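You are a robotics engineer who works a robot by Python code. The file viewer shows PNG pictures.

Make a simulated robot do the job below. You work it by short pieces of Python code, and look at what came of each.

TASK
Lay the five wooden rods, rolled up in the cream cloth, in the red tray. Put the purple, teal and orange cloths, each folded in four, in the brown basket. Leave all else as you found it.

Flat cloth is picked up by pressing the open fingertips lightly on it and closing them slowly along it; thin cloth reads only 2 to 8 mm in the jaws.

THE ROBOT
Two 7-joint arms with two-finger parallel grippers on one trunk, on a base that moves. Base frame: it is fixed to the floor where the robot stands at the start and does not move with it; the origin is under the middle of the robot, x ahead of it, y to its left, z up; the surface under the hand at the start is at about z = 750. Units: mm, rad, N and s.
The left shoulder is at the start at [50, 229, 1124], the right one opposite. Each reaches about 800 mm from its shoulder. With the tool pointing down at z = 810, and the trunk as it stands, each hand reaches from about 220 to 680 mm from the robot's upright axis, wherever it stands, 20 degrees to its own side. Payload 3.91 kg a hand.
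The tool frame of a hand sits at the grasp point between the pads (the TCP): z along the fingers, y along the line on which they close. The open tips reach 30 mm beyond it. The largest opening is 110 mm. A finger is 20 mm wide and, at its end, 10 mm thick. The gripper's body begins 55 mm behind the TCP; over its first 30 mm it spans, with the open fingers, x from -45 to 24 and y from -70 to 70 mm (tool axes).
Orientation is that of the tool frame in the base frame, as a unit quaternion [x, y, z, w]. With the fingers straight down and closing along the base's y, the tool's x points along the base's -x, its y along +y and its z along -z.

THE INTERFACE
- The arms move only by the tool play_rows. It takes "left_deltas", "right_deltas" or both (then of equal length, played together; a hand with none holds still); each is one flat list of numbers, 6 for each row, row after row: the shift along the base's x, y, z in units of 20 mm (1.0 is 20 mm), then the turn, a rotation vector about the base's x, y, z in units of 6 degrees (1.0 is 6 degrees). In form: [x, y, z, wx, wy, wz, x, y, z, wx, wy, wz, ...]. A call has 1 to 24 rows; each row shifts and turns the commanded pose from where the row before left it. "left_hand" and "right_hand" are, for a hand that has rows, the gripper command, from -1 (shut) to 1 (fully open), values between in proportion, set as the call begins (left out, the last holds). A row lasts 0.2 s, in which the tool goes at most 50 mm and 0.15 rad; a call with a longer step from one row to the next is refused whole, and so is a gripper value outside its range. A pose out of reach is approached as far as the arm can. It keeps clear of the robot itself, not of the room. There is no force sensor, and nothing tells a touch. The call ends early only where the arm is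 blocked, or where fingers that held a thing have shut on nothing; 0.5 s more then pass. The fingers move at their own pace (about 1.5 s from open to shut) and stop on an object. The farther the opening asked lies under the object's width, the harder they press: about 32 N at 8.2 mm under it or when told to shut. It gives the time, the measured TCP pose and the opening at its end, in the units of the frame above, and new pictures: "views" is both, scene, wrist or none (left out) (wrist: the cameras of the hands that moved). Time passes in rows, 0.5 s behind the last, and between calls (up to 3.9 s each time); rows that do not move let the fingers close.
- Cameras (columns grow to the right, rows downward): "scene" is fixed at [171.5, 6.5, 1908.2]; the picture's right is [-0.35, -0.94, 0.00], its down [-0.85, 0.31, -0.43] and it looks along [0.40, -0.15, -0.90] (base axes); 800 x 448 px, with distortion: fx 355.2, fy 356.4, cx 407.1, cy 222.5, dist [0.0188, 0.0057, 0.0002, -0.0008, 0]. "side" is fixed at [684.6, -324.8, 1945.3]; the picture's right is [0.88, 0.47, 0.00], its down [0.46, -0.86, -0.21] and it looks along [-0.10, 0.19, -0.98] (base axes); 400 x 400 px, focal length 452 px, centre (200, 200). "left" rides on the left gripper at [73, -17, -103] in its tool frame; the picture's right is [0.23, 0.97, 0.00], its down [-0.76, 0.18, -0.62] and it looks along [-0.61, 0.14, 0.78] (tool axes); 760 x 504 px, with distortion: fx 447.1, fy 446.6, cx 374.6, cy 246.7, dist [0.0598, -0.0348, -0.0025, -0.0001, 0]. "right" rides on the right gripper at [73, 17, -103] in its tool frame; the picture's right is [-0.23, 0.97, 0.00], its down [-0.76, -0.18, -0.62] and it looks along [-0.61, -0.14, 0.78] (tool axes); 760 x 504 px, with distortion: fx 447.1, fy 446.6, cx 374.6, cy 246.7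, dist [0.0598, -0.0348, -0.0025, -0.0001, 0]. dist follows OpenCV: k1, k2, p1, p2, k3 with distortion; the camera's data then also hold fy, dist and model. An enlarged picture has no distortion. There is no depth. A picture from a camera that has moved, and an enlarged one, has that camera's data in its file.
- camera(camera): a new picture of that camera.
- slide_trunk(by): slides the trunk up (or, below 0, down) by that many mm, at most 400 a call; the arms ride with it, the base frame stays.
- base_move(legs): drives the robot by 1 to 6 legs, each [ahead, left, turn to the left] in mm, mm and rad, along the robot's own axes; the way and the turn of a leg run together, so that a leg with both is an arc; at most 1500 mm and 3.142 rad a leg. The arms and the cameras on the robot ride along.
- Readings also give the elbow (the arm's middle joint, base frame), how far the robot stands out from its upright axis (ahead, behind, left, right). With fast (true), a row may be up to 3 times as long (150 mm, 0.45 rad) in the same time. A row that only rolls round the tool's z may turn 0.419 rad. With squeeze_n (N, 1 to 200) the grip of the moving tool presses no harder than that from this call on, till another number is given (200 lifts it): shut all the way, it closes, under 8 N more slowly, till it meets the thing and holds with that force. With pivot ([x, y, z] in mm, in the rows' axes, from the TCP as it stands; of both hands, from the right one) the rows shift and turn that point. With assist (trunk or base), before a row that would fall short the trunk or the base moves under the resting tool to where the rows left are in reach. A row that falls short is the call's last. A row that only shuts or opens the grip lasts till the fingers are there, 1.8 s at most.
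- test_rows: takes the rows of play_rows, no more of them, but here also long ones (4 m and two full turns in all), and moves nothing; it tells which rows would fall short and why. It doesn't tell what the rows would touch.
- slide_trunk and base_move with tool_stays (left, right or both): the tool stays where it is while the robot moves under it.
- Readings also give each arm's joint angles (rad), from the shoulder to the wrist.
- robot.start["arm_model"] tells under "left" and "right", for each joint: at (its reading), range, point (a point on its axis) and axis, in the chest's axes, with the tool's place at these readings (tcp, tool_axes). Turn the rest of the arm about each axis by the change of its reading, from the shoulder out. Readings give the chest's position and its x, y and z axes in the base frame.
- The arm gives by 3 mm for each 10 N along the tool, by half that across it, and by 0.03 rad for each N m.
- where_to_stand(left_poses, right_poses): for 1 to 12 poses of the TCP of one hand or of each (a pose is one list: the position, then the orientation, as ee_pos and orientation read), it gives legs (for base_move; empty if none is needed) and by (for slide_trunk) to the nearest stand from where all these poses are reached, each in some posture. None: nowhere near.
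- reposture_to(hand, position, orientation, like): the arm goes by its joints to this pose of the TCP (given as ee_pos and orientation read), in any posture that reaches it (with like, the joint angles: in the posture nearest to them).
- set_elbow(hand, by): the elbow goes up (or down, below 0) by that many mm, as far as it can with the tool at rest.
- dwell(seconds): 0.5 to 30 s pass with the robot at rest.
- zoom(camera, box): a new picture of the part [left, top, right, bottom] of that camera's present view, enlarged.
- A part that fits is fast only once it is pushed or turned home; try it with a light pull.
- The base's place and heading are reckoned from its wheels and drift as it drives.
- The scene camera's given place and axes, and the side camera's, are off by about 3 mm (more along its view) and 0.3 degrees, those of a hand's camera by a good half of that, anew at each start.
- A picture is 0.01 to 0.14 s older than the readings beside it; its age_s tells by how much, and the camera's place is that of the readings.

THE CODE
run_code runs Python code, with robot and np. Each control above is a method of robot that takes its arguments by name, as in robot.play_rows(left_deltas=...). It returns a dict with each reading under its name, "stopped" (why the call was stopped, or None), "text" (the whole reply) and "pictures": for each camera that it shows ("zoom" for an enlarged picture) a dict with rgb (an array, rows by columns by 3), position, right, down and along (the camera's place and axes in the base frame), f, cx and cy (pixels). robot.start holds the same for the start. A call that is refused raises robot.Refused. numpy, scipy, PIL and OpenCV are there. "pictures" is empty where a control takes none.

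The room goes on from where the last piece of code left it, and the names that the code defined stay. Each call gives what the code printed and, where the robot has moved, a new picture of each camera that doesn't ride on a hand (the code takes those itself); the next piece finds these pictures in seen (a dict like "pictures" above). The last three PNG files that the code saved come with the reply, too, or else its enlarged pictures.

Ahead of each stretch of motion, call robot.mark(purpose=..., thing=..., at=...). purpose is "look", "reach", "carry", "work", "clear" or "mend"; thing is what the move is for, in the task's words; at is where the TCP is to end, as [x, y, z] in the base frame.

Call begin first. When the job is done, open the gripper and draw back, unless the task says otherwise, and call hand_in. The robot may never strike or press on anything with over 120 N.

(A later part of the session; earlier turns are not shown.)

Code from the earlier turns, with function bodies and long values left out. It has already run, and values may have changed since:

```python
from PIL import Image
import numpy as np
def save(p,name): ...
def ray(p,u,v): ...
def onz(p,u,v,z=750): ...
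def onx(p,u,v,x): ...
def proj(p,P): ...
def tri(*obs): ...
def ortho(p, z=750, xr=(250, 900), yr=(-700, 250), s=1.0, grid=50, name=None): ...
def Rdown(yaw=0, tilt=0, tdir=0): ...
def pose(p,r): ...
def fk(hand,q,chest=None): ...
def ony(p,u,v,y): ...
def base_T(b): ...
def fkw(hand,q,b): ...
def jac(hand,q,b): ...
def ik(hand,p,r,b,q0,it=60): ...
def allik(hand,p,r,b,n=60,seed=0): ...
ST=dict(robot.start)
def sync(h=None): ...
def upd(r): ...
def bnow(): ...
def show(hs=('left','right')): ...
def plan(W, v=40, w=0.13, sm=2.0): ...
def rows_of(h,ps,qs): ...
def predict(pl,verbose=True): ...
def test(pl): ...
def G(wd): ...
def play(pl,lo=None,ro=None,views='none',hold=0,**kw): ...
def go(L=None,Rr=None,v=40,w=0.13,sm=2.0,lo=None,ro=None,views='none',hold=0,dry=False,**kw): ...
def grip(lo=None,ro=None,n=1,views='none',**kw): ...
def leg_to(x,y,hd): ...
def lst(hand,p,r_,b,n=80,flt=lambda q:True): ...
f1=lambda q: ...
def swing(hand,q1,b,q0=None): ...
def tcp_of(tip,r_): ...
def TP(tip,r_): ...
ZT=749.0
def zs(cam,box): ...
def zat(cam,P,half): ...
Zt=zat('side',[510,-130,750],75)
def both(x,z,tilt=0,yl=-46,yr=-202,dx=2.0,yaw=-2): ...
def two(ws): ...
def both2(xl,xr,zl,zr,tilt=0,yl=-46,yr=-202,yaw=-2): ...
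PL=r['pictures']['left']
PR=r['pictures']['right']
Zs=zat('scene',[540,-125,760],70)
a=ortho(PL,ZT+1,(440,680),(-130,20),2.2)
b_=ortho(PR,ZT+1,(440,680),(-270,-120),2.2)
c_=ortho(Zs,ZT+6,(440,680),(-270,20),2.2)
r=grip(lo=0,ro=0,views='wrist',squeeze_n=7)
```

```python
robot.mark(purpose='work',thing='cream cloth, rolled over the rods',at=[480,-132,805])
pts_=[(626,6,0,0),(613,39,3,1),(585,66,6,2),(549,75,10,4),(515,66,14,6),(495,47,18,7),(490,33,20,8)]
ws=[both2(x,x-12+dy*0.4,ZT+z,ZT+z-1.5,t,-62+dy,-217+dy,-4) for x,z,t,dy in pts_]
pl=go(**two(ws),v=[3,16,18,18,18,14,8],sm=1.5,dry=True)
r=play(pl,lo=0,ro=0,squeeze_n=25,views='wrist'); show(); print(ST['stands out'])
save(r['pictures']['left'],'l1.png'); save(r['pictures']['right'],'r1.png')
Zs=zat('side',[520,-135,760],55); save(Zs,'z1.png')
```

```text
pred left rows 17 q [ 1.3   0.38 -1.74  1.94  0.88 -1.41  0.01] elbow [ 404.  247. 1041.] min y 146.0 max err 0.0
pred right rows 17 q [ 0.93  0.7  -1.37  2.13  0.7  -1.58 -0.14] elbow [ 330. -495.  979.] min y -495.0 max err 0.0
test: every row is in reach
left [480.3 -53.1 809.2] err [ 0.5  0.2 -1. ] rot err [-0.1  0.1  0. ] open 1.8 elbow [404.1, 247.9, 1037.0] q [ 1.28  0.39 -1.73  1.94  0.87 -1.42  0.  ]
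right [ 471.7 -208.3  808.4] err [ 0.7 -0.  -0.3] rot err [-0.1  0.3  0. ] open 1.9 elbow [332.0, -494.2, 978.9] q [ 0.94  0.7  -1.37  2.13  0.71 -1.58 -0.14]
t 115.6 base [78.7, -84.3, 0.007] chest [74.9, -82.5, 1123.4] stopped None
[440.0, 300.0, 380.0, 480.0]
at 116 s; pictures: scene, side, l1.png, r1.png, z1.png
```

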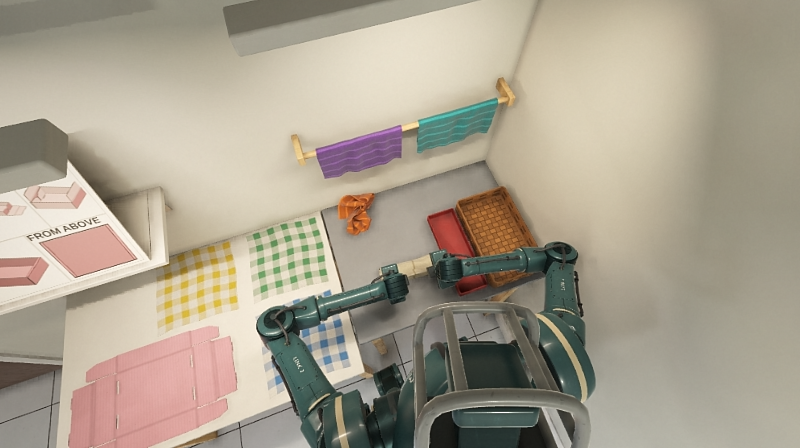

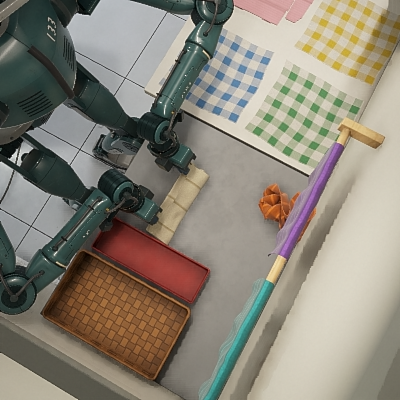

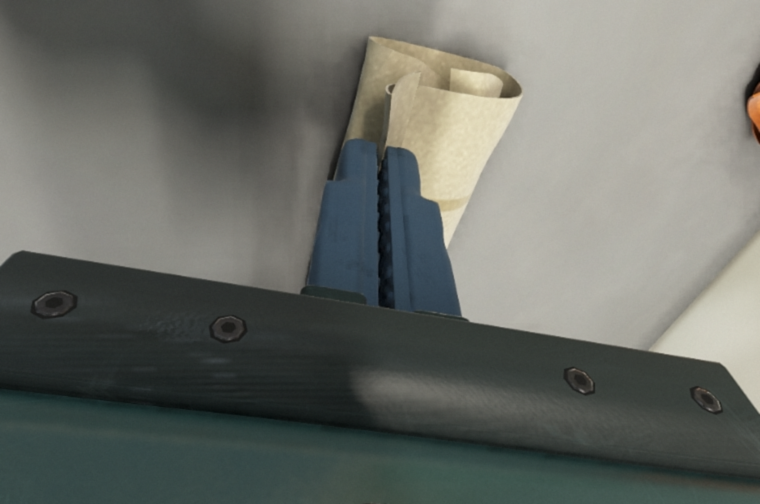

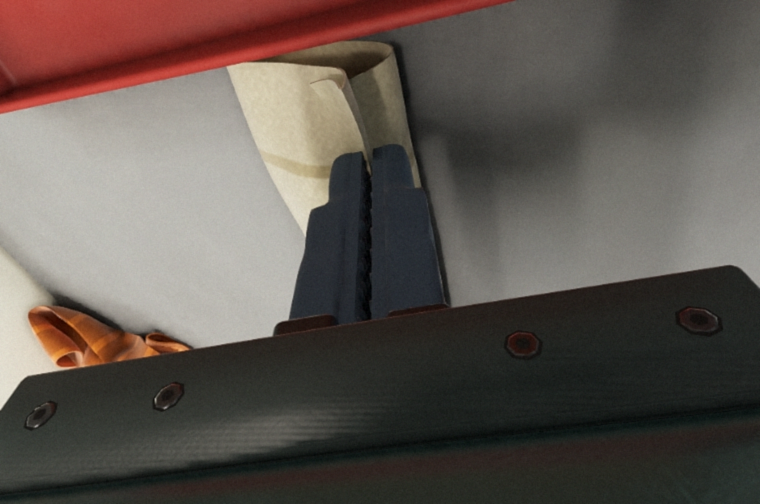

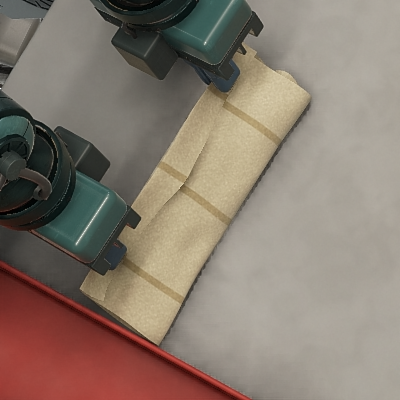

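```python
PL=r['pictures']['left']; PR=r['pictures']['right']
print('L near fold',onz(PL,369,38,754),'L far',onz(PL,521,93,765),'R near',onz(PR,395,45,756),'R far',onz(PR,228,65,765))
ortho(Zs,ZT+14,(420,600),(-270,20),3,name='o1.png')
save(zs('left',[290,0,590,200]),'zl.png'); save(zs('right',[190,0,490,200]),'zr.png')
```

```text
L near fold [490.79 -20.63 754.  ] L far [549.4  -33.02 765.  ] R near [ 472.97 -241.89  756.  ] R far [ 531.95 -249.67  765.  ]
at 116 s; pictures: o1.png, zl.png, zr.png
```

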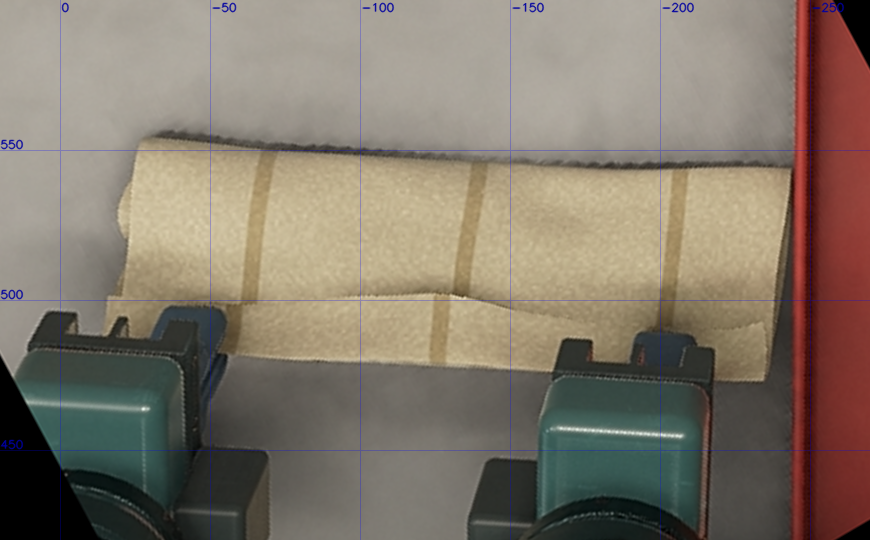

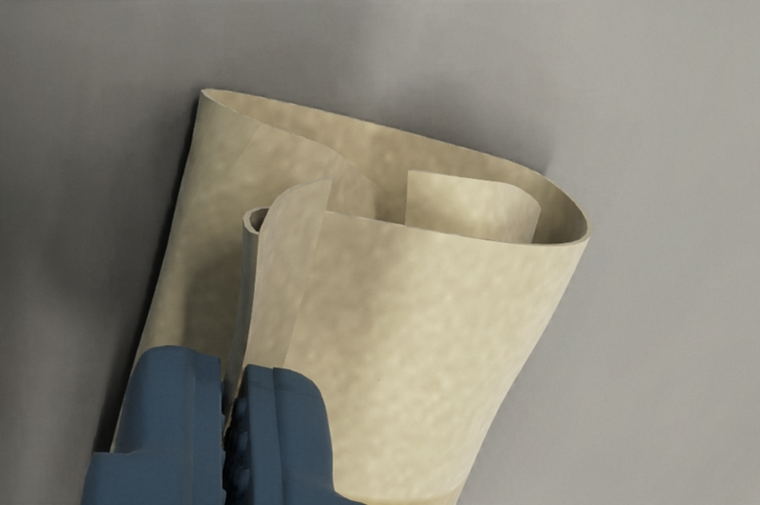

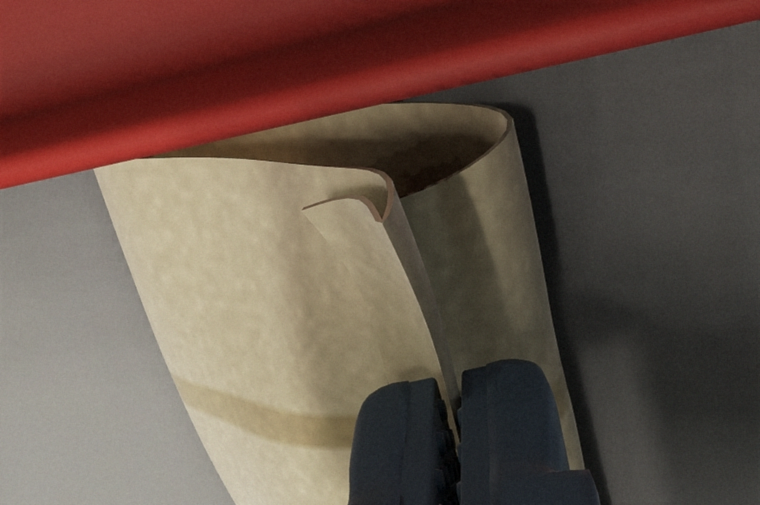

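```python
ws=[both2(479,469,ZT+26,ZT+25,15,-54,-208,-4)]
pl=go(**two(ws),v=6,sm=1.0,dry=True)
r=play(pl); show()
ws=[both2(467,457,ZT+25,ZT+24,10,-54,-208,-4)]
r=go(**two(ws),v=6,sm=1.0,lo=26,ro=26,squeeze_n=200,hold=1,views='wrist'); show(); print(ST['stands out'])
save(r['pictures']['left'],'l1.png'); save(r['pictures']['right'],'r1.png')
Zs=zat('side',[510,-135,760],55); save(Zs,'z1.png')
```

```text
pred left rows 3 q [ 1.27  0.38 -1.71  1.92  0.96 -1.42 -0.03] elbow [ 404.  246. 1035.] min y 246.0 max err 0.0
pred right rows 3 q [ 0.93  0.7  -1.36  2.12  0.79 -1.59 -0.16] elbow [ 331. -493.  977.] min y -495.0 max err 0.0
test: every row is in reach
left [471.9 -53.4 803.3] err [ 0.6  0.1 -0.7] rot err [-0.1 -0.1 -0. ] open 1.8 elbow [403.0, 247.1, 1034.0] q [ 1.27  0.38 -1.71  1.92  0.96 -1.42 -0.03]
right [ 462.  -207.9  802.6] err [ 0.7 -0.4 -0.4] rot err [ 0.1 -0.   0. ] open 1.9 elbow [331.0, -494.0, 977.0] q [ 0.93  0.7  -1.35  2.11  0.79 -1.59 -0.16]
t 116.7 base [78.7, -84.3, 0.007] chest [74.9, -82.6, 1123.4] stopped None
left [462.5 -53.7 803.2] err [ 0.7 -0.1 -0.3] rot err [ 0.2  0.1 -0.1] open 25.8 elbow [404.0, 244.0, 1033.2] q [ 1.27  0.38 -1.69  1.89  1.05 -1.44 -0.07]
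right [ 452.2 -207.8  802.3] err [ 0.4 -0.2 -0.2] rot err [ 0.  -0.2  0. ] open 25.9 elbow [331.9, -492.9, 977.0] q [ 0.93  0.7  -1.34  2.1   0.88 -1.61 -0.18]
t 117.8 base [78.7, -84.3, 0.007] chest [74.9, -82.5, 1123.4] stopped None
[440.0, 300.0, 380.0, 480.0]
at 118 s; pictures: scene, side, l1.png, r1.png, z1.png
```

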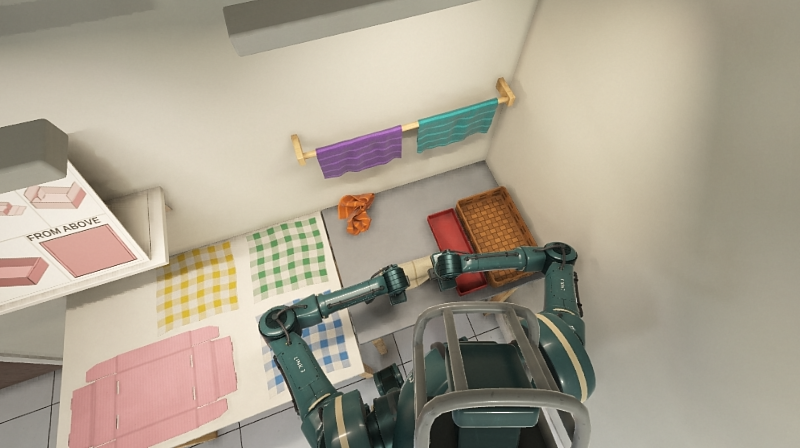

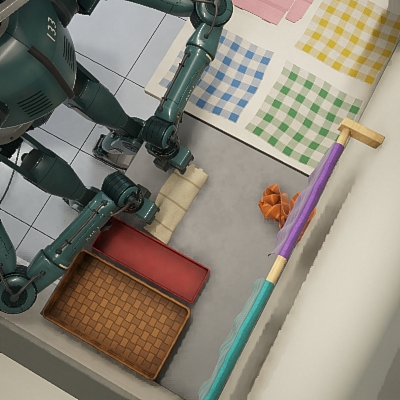

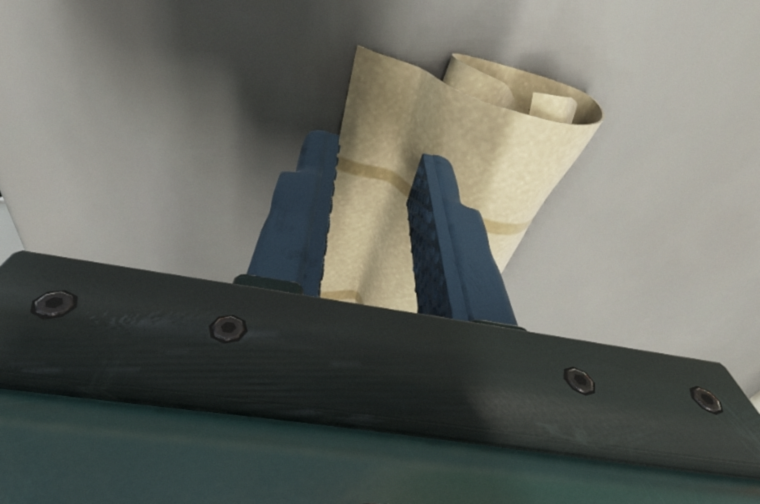

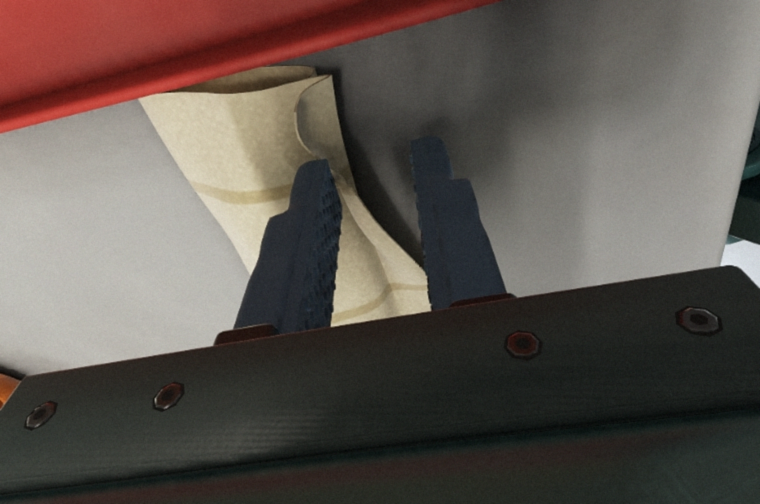

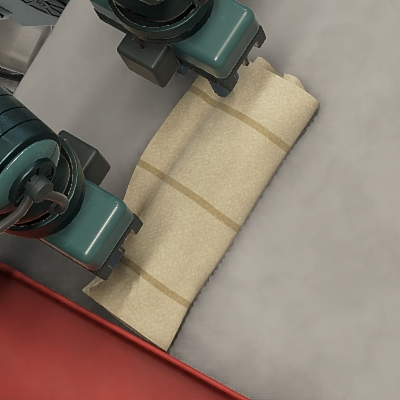

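```python
robot.mark(purpose='clear',thing='cream cloth',at=[470,-205,840])
ws=[both2(462,448,ZT+30,ZT+17,7,-52,-214,-4),both2(460,432,ZT+42,ZT+16,3,-48,-216,-4),both2(470,440,ZT+60,ZT+52,0,-30,-210,-4)]
pl=go(**two(ws),v=[7,8,18],sm=1.2,dry=True)
r=play(pl,views='wrist'); show(); print(ST['stands out'])
save(r['pictures']['left'],'l1.png'); save(r['pictures']['right'],'r1.png')
Zs=zat('side',[510,-135,760],55); save(Zs,'z1.png')
```

```text
pred left rows 7 q [ 1.32  0.44 -1.59  1.84  1.32 -1.51 -0.23] elbow [ 403.  262. 1052.] min y 245.0 max err 0.0
pred right rows 7 q [ 0.98  0.69 -1.26  2.07  1.14 -1.71 -0.21] elbow [ 340. -492.  989.] min y -499.0 max err 0.0
test: every row is in reach
left [470.7 -29.6 839. ] err [0.7 0.4 0. ] rot err [ 0.   0.  -0.1] open 25.8 elbow [403.0, 262.0, 1055.1] q [ 1.33  0.44 -1.6   1.84  1.32 -1.5  -0.23]
right [ 440.5 -210.4  831. ] err [ 0.5 -0.4  0. ] rot err [ 0.   0.2 -0.1] open 25.9 elbow [339.9, -492.0, 988.0] q [ 0.98  0.69 -1.25  2.07  1.14 -1.71 -0.21]
t 119.6 base [78.7, -84.3, 0.007] chest [74.9, -82.4, 1123.6] stopped None
[460.0, 300.0, 400.0, 480.0]
at 120 s; pictures: scene, side, l1.png, r1.png, z1.png
```

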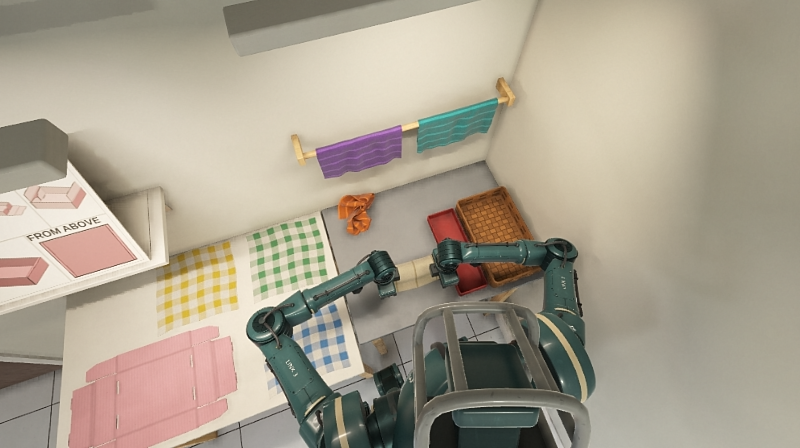

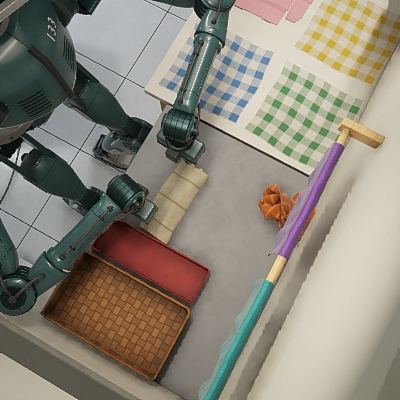

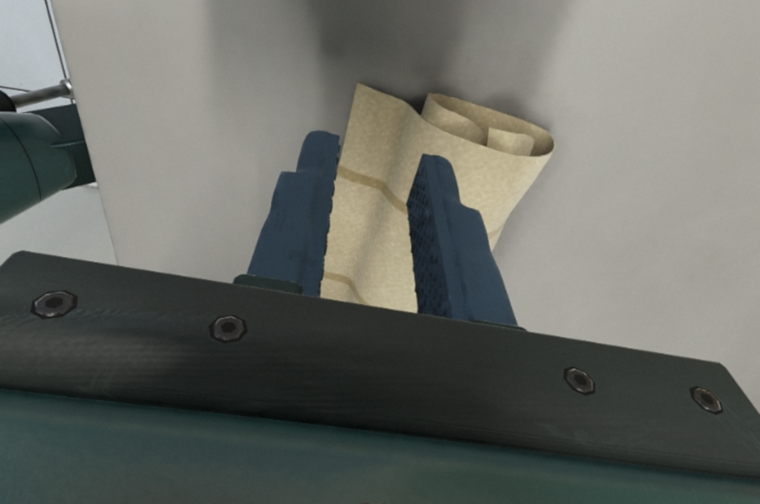

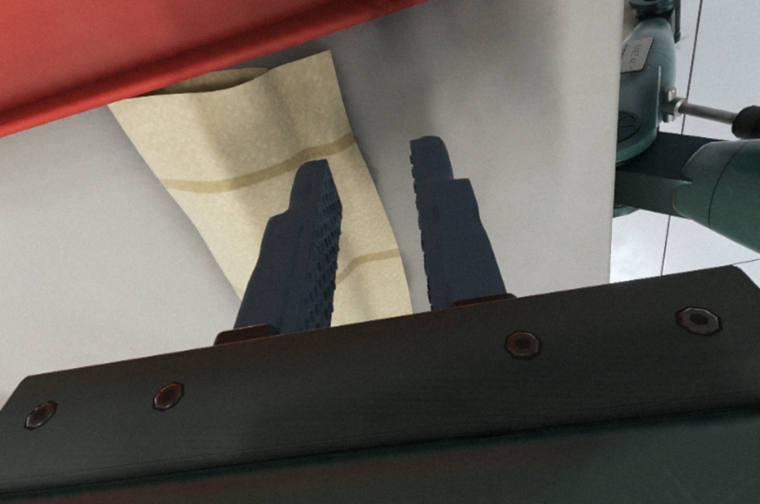

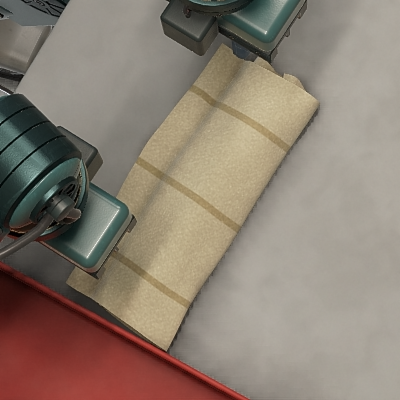

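```python
_play=play
def play(pl,*a,guard=-487,**k):
    if 'right' in pl:
        b=bnow(); q=np.array(ST['right_joint angles']); m=0; y0=ST['right_elbow'][1]
        for p_,r_ in zip(*pl['right']):
            q,e,pts=ik('right',p_,r_,b,q); m=min(m,pts[3][1])
        if m<min(guard,y0-1): raise RuntimeError('elbow would reach y=%.0f'%m)
    return _play(pl,*a,**k)
robot.mark(purpose='reach',thing='roll of rods in the cream cloth',at=[513,-134,782])
r=upd(robot.base_move(legs=[leg_to(63,-10,0.0)])); sync(); show(); print(ST['stands out'])
```

```text
left [466.4 -12.2 838.4] err [0. 0. 0.] rot err [0. 0. 0.] open 25.8 elbow [400.1, 280.1, 1053.9] q [ 1.33  0.44 -1.61  1.84  1.32 -1.5  -0.23]
right [ 436.3 -192.5  830.7] err [0. 0. 0.] rot err [0. 0. 0.] open 25.9 elbow [334.9, -474.0, 987.9] q [ 0.98  0.69 -1.26  2.07  1.14 -1.71 -0.21]
t 122.4 base [68.6, -63.7, 0.006] chest [70.8, -64.0, 1123.7] stopped stopped in leg 1: the robot was blocked (the scanner: something stands in the base's way); the commanded pose is now the measured one
[450.0, 300.0, 400.0, 480.0]
at 122 s; pictures: scene, side
```

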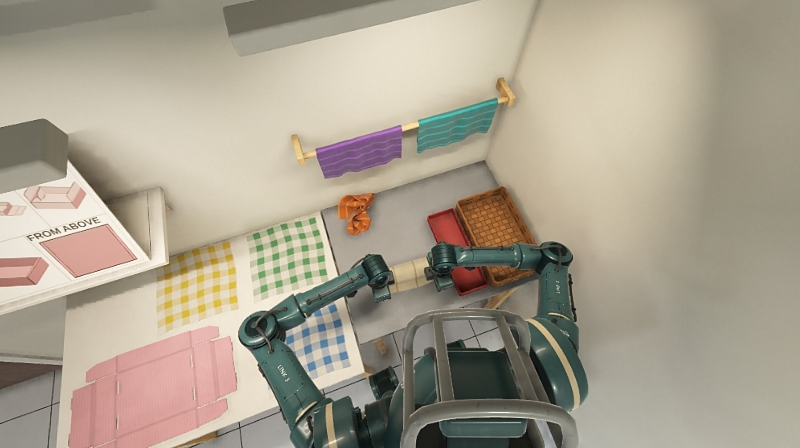

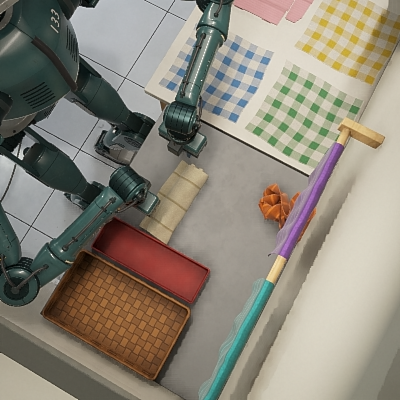

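```python
print(r['text'])
Ze2=zs('scene',[330,330,430,410]); save(Ze2,'ze.png')
Zd2=zs('side',[80,70,200,190]); save(Zd2,'zd.png')
```

```text
time: 122.4
left_ee_pos: [466.4, -12.2, 838.4]
left_orientation: [0.733, 0.681, 0.0, 0.001]
left_opening: 25.8
left_joint angles: [1.332, 0.436, -1.606, 1.843, 1.325, -1.501, -0.232]
left_elbow: [400.1, 280.1, 1053.9]
right_ee_pos: [436.3, -192.5, 830.7]
right_orientation: [-0.681, 0.733, 0.001, -0.001]
right_opening: 25.9
right_joint angles: [0.977, 0.688, -1.257, 2.07, 1.138, -1.707, -0.213]
right_elbow: [334.9, -474.0, 987.9]
trunk travel left (down, up): [-344.0, 159.0]
robot x, y, heading: [68.6, -63.7, 0.006]
stands out: [450.0, 300.0, 400.0, 480.0]
chest position: [70.8, -64.0, 1123.7]
chest axes: [[1.0, 0.0057, 0.0], [-0.0057, 1.0, 0.0], [0.0, 0.0, 1.0]]
stopped in leg 1: the robot was blocked (the scanner: something stands in the base's way); the commanded pose is now the measured one
at 122 s; pictures: ze.png, zd.png
```

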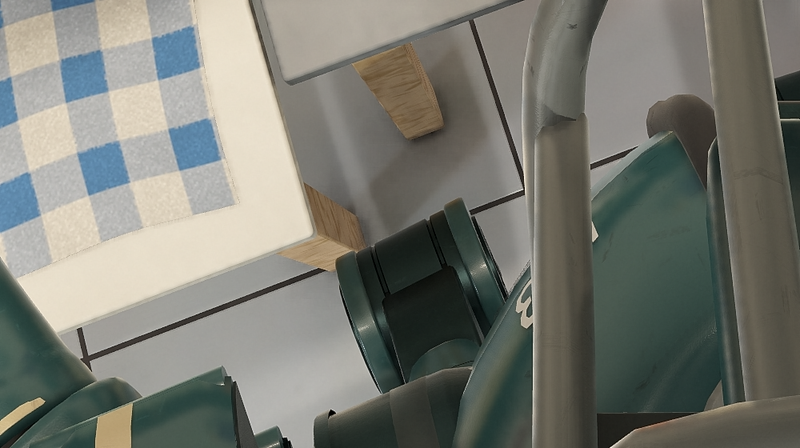

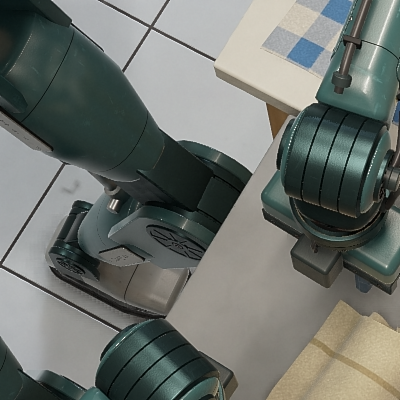

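```python
r=upd(robot.base_move(legs=[[-28,3,0],[0,50,-0.006]])); sync(); show(); print(ST['stands out'])
PR=robot.camera(camera='right')['pictures']['right']; save(PR,'r1.png')
Zs=zat('side',[510,-135,760],55)
a=ortho(PR,ZT+10,(420,600),(-270,20),2.5); b_=ortho(Zs,ZT+10,(420,600),(-270,20),2.5)
Image.fromarray(np.vstack([a,b_])).save('o1.png')
```

```text
left [438.4  23.4 838.3] err [0. 0. 0.] rot err [0. 0. 0.] open 25.8 elbow [373.1, 316.0, 1054.0] q [ 1.33  0.44 -1.61  1.84  1.32 -1.5  -0.23]
right [ 407.5 -156.8  830.8] err [0. 0. 0.] rot err [0. 0. 0.] open 25.9 elbow [305.0, -438.0, 988.0] q [ 0.98  0.69 -1.26  2.07  1.14 -1.71 -0.21]
t 126.0 base [43.3, -25.0, 0.003] chest [42.8, -26.8, 1123.7] stopped stopped in leg 2: the robot was blocked (the scanner: something stands in the base's way); the commanded pose is now the measured one
[450.0, 300.0, 400.0, 480.0]
at 126 s; pictures: scene, side, r1.png, o1.png
```

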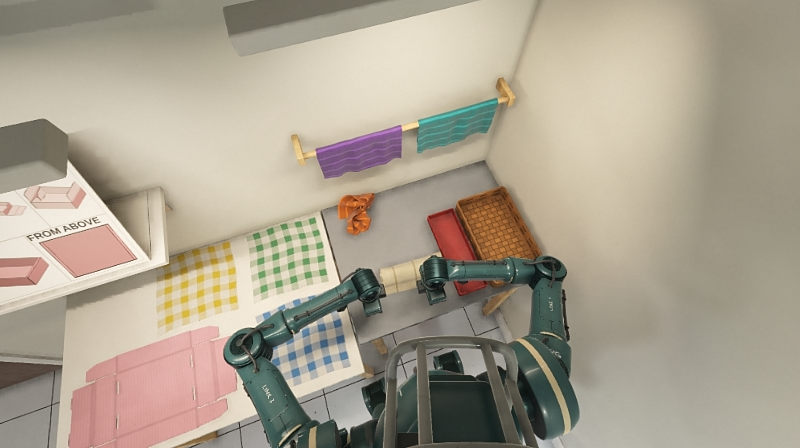

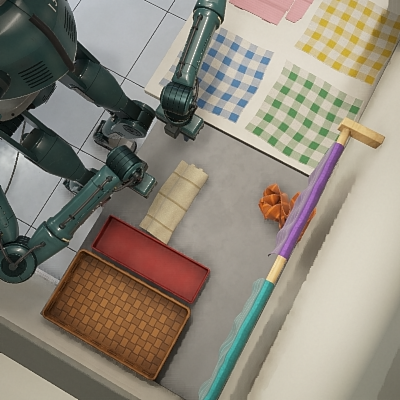

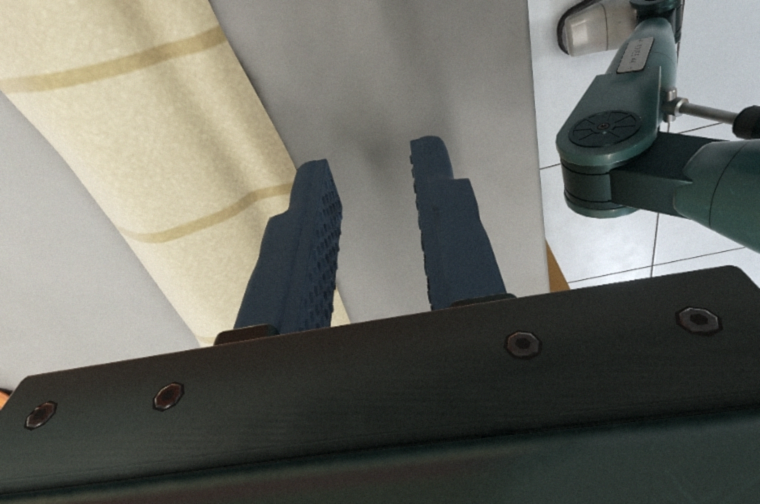

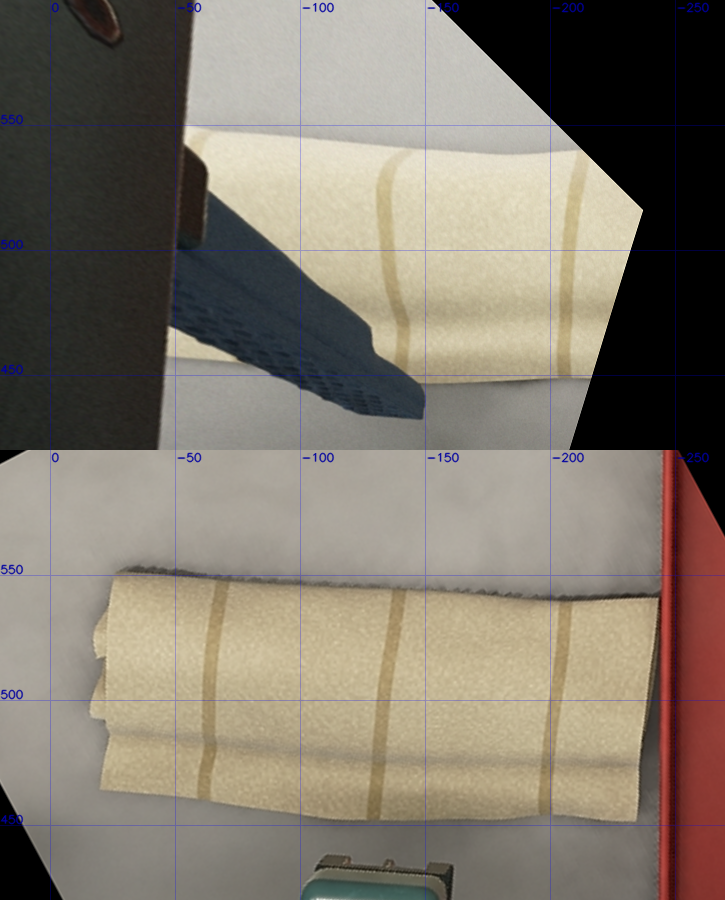

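```python
rg_=Rdown(87)
pl=go(Rr=[TP([505,-137,803],rg_),TP([511,-135,790],rg_),TP([511,-135,ZT+3.5],rg_)],v=[25,15,11],dry=True)
r=play(pl,ro=78,views='wrist'); show(['right']); save(r['pictures']['right'],'r0.png')
r=grip(ro=0,squeeze_n=12,views='wrist'); show(['right']); save(r['pictures']['right'],'r1.png')
Zs=zat('side',[510,-135,760],55); save(Zs,'z1.png')
```

```text
pred right rows 11 q [ 1.02  0.48 -1.29  1.57  1.09 -1.57 -0.5 ] elbow [ 339. -381.  981.] min y -435.0 max err 0.0
test: every row is in reach
right [ 511.  -134.9  782.3] err [ 0.   0.1 -0.2] rot err [0.2 0.1 0.2] open 78.1 elbow [338.2, -380.9, 979.0] q [ 1.02  0.48 -1.28  1.57  1.09 -1.58 -0.51]
t 128.5 base [43.3, -25.0, 0.003] chest [42.8, -26.8, 1123.7] stopped None
right [ 511.4 -134.7  783.5] err [0.4 0.3 1. ] rot err [ 0.2 -0.1  0.2] open 29.4 elbow [338.2, -380.9, 979.0] q [ 1.02  0.48 -1.28  1.57  1.09 -1.58 -0.51]
t 132.8 base [43.3, -25.0, 0.003] chest [42.6, -26.8, 1123.7] stopped None
at 133 s; pictures: scene, side, r0.png, r1.png, z1.png
```

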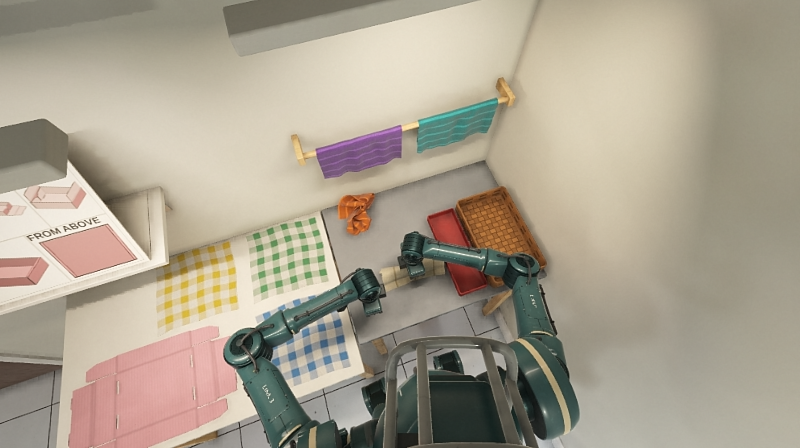

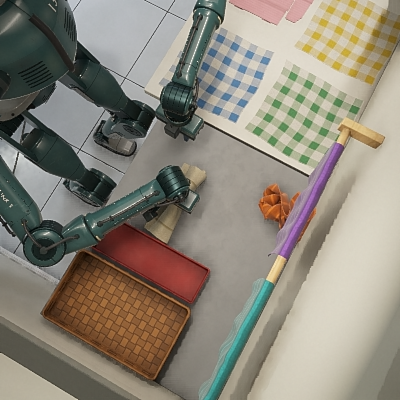

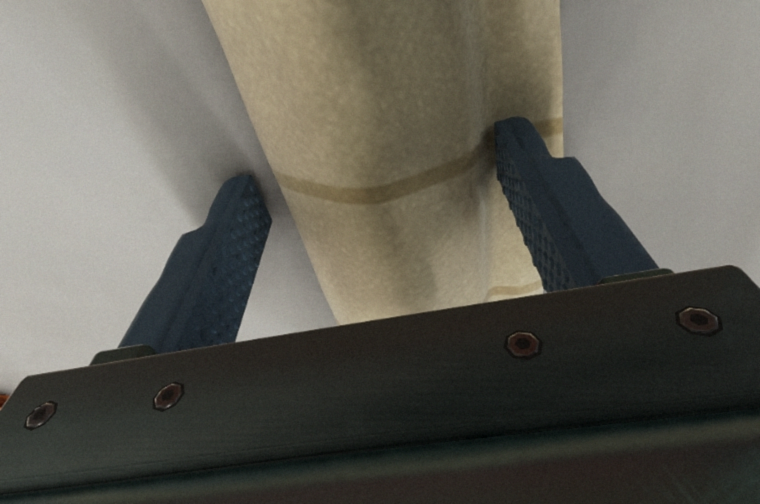

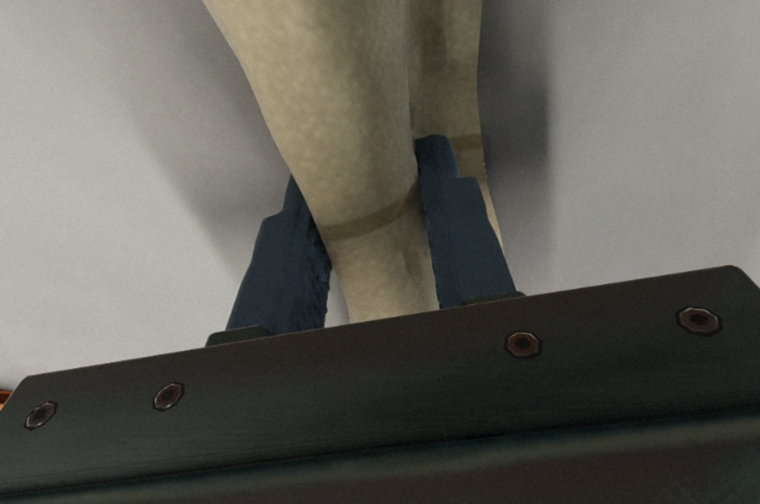

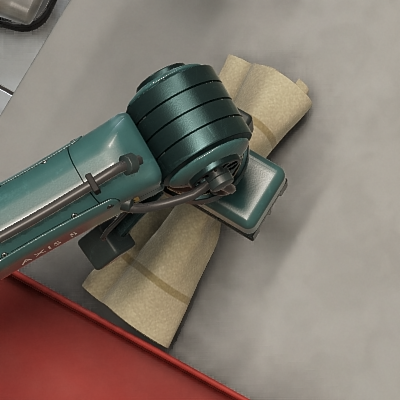

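```python
rt_=Rdown(0,32,-90)
robot.mark(purpose='carry',thing='roll of rods into the red tray',at=list(tcp_of([521,-308,ZT+20],rt_)))
pl=go(Rr=[TP([511,-136,ZT+45],rg_),TP([516,-190,ZT+72],Rdown(55,8,-90)),TP([521,-316,ZT+66],rt_)],v=[14,25,25],w=.11,dry=True)
r=play(pl,views='wrist'); show(['right']); save(r['pictures']['right'],'r1.png')
Zs=zat('side',[520,-300,790],75); save(Zs,'z1.png')
Zt=zat('scene',[520,-300,790],80); save(Zt,'z2.png')
```

```text
pred right rows 20 q [ 1.09  0.65 -1.29  1.62  0.83 -2.01  0.84] elbow [ 325. -427. 1009.] min y -427.0 max err 0.0
test: every row is in reach
STOPPED time: 134.5
left_ee_pos: [438.5, 23.5, 838.3]
left_orientation: [0.734, 0.679, 0.001, 0.001]
left_opening: 25.8
left_joint angles: [1.332, 0.436, -1.606, 1.843, 1.325, -1.501, -0.232]
left_elbow: [373.1, 316.0, 1054.0]
right_ee_pos: [512.8, -153.7, 833.8]
right_orientation: [-0.61, 0.792, -0.023, -0.012]
right_opening: 11.8
right_joint angles: [1.077, 0.515, -1.22, 1.648, 1.115, -1.724, -0.284]
right_elbow: [342.0, -391.9, 997.0]
right joints allow a turn about the tool's z of: [3.491, -2.793]
trunk travel left (down, up): [-344.0, 159.0]
robot x, y, heading: [43.3, -25.0, 0.003]
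stands out: [530.0, 300.0, 400.0, 440.0]
chest position: [42.9, -26.8, 1123.7]
chest axes: [[1.0, 0.0012, -0.0001], [-0.0012, 1.0, -0.0001], [0.0001, 0.0001, 1.0]]
stopped in row 7 (right hand): the held thing left the tool; the commanded pose is now the measured one
Traceback (most recent call last):
  File "code62", line 5, in <module>
    r=play(pl,views='wrist'); show(['right']); save(r['pictures']['right'],'r1.png')
  File "code58", line 9, in play
    return _play(pl,*a,**k)
  File "code10", line 76, in play
    raise RuntimeError('stopped')
RuntimeError: stopped
at 135 s; pictures: scene, side
```

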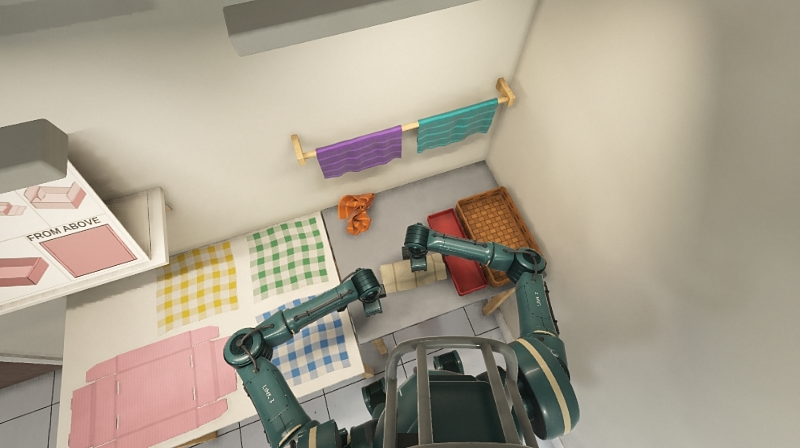

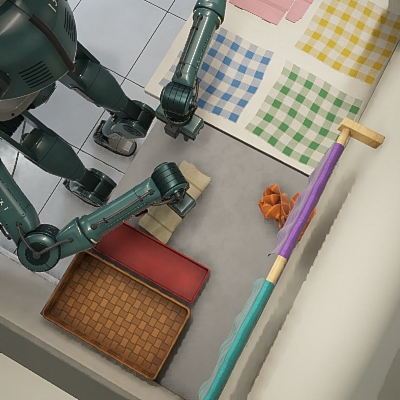

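```python
PR=robot.camera(camera='right')['pictures']['right']; save(PR,'r1.png')
PL=robot.camera(camera='left')['pictures']['left']; save(PL,'l1.png')
Zt=zat('scene',[510,-135,760],60); Zs=zat('side',[510,-135,760],55)
Image.fromarray(np.hstack([Zt['rgb'][:400],Zs['rgb']]).astype(np.uint8)).save('z1.png')
```

```text
at 135 s; pictures: r1.png, l1.png, z1.png
```

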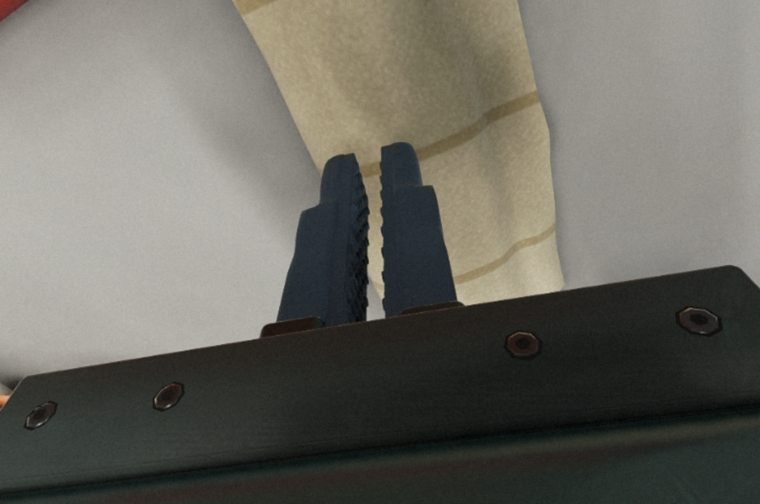

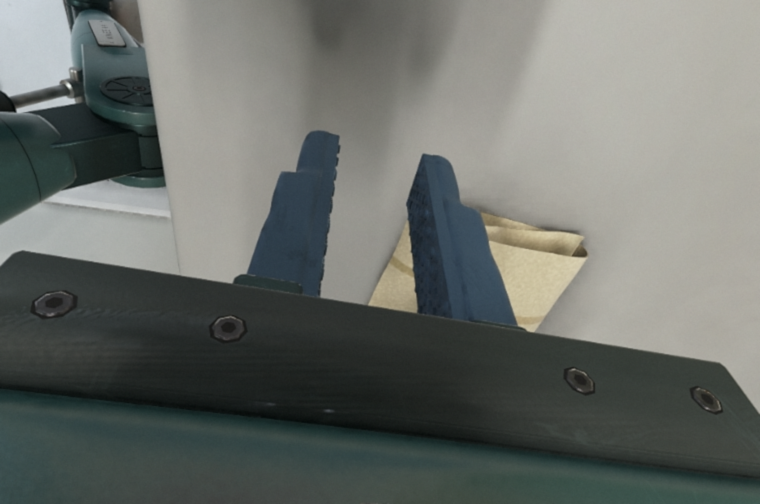

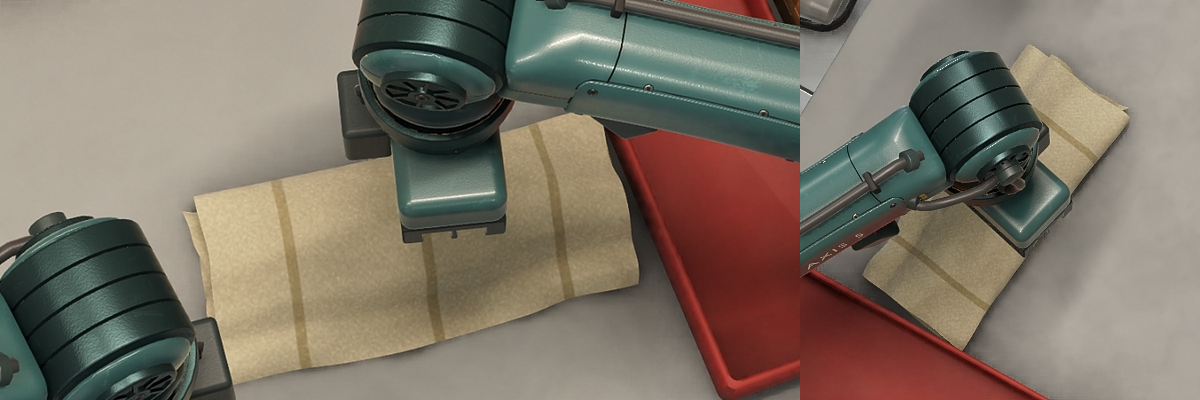

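```python
a=ortho(Zt,ZT+8,(410,590),(-280,20),2.5); b_=ortho(Zs,ZT+8,(410,590),(-280,20),2.5)
Image.fromarray(np.vstack([a,b_])).save('o1.png')
save(zs('left',[360,160,630,340]),'zl.png')
```

```text
at 135 s; pictures: o1.png, zl.png
```

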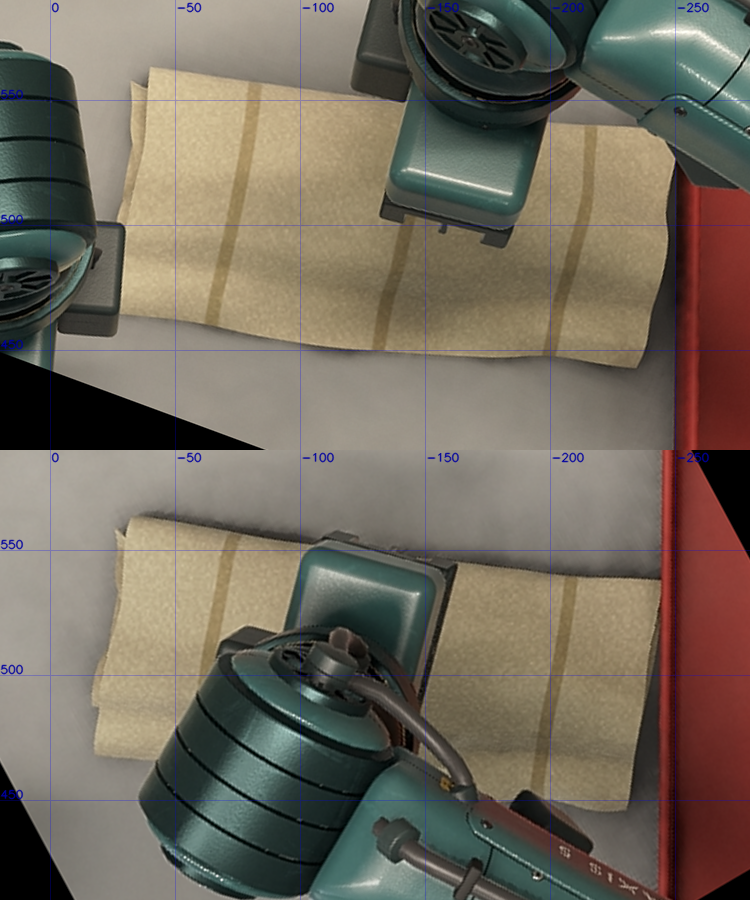

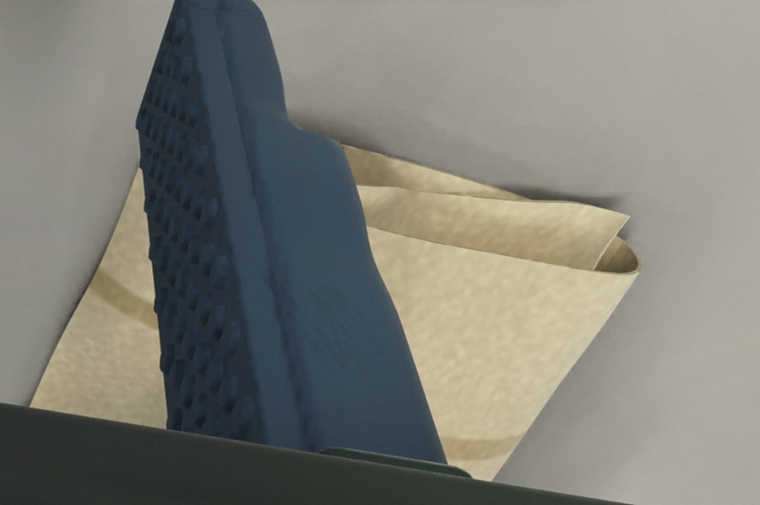

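```python
robot.mark(purpose='mend',thing='roll of rods in the cream cloth: grip it by both ends',at=[503,-134,781])
eL=Rdown(-96.5); eR=Rdown(83.5)
pl=go(L=[TP([510,-39,800],eL),TP([514,-41,783],eL)],Rr=[TP([494,-222,802],eR),TP([492,-226,786],eR)],v=[22,12],dry=True)
r=play(pl,lo=108,ro=108,squeeze_n=200,views='wrist'); show()
PL=r['pictures']['left']; PR=r['pictures']['right']
save(PL,'l1.png'); save(PR,'r1.png')
a=ortho(PL,ZT+6,(410,600),(-130,20),3); b_=ortho(PR,ZT+6,(410,600),(-270,-120),3)
Image.fromarray(np.hstack([a,b_])).save('o1.png')
```

```text
pred left rows 8 q [ 1.32  0.15 -1.61  1.35  1.34 -1.45 -0.47] elbow [ 392.  230. 1045.] min y 230.0 max err 0.0
pred right rows 8 q [ 1.    0.76 -1.19  1.77  1.17 -1.61 -0.53] elbow [ 297. -455. 1001.] min y -455.0 max err 0.0
test: every row is in reach
left [514.  -40.9 812.6] err [ 0.   0.1 -0.4] rot err [ 0.1  0.1 -0.1] open 108.1 elbow [391.0, 230.0, 1042.8] q [ 1.31  0.15 -1.59  1.34  1.33 -1.46 -0.48]
right [ 491.6 -226.1  816.2] err [-0.4 -0.1  0.2] rot err [-0.2 -0.2 -0.2] open 107.8 elbow [296.0, -455.0, 1000.0] q [ 0.99  0.76 -1.18  1.78  1.16 -1.62 -0.52]
t 136.9 base [43.3, -25.0, 0.003] chest [42.8, -26.8, 1123.7] stopped None
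at 137 s; pictures: scene, side, l1.png, r1.png, o1.png
```

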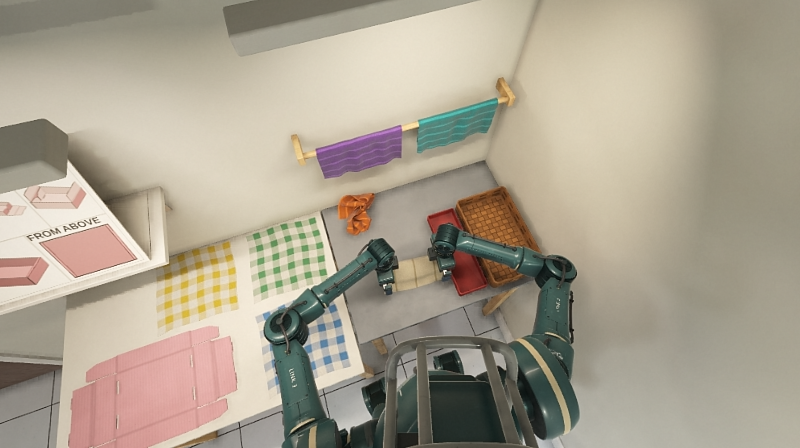

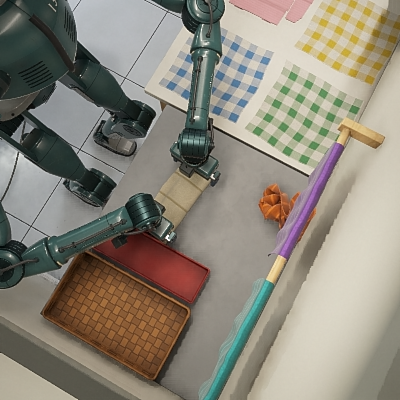

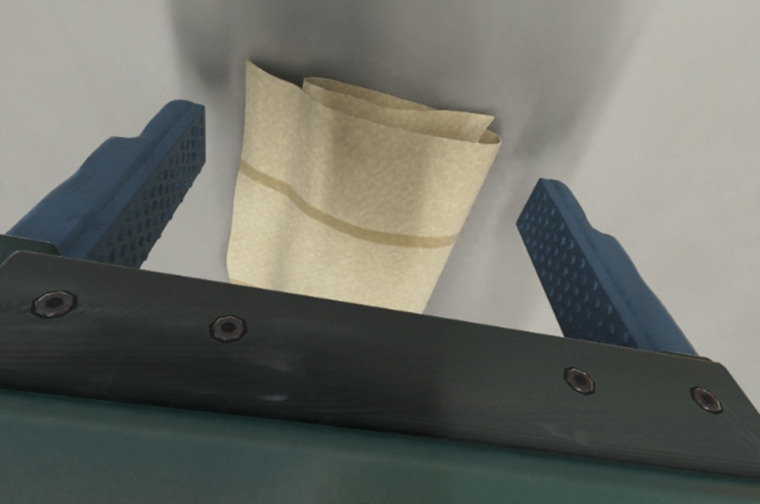

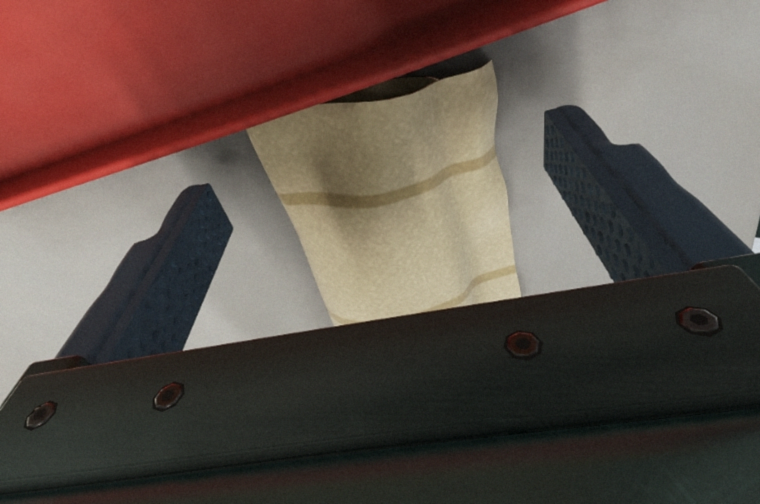

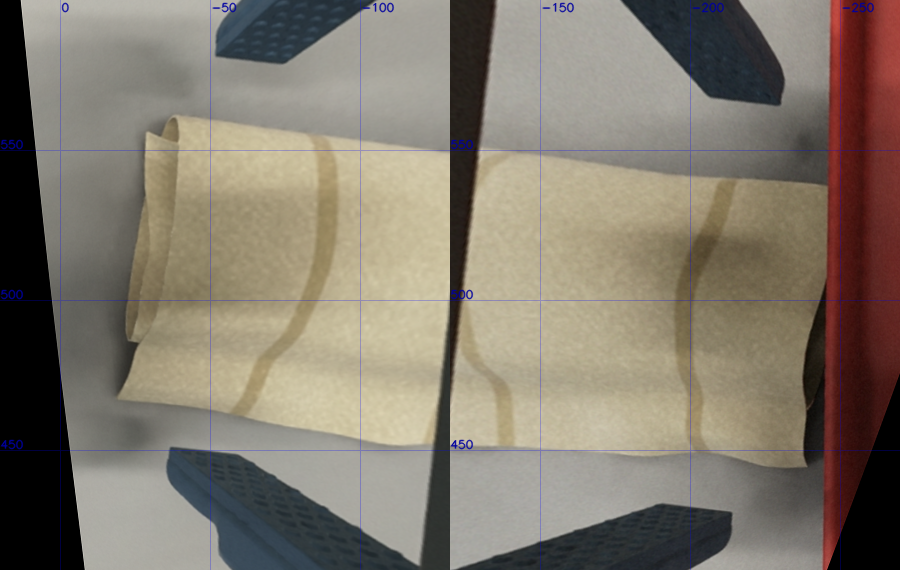

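```python
go(L=[TP([513,-40,ZT+2.2],eL)],Rr=[TP([492,-226,ZT+1.6],eR)],v=12,sm=1.5); show()
r=grip(lo=0,ro=0,squeeze_n=14,views='wrist'); show()
save(r['pictures']['left'],'l1.png'); save(r['pictures']['right'],'r1.png')
Zt=zat('scene',[505,-135,760],60); Zs=zat('side',[505,-135,760],55)
Image.fromarray(np.hstack([Zt['rgb'][:400],Zs['rgb']]).astype(np.uint8)).save('z1.png')
```

```text
left [513.4 -40.1 781.1] err [ 0.4 -0.1 -0.1] rot err [ 0.1  0.1 -0.1] open 108.1 elbow [386.9, 226.0, 1027.1] q [ 1.25  0.14 -1.62  1.3   1.29 -1.41 -0.5 ]
right [ 491.3 -226.3  780.3] err [-0.7 -0.3 -0.3] rot err [-0.1 -0.1 -0.1] open 107.8 elbow [292.0, -450.8, 985.9] q [ 0.94  0.74 -1.21  1.72  1.11 -1.55 -0.55]
t 138.2 base [43.3, -25.0, 0.003] chest [42.8, -26.9, 1123.7] stopped None
left [513.1 -39.7 782.1] err [0.1 0.3 0.9] rot err [ 0.1 -0.1 -0.1] open 4.3 elbow [386.8, 226.8, 1027.0] q [ 1.25  0.14 -1.62  1.31  1.29 -1.41 -0.49]
right [ 491.2 -226.1  780.9] err [-0.8 -0.1  0.3] rot err [-0.3 -0.1  0. ] open 10.0 elbow [291.8, -450.0, 986.0] q [ 0.94  0.74 -1.21  1.72  1.1  -1.55 -0.55]
t 143.9 base [43.3, -25.1, 0.003] chest [42.5, -26.9, 1123.8] stopped None
at 145 s; pictures: scene, side, l1.png, r1.png, z1.png
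```

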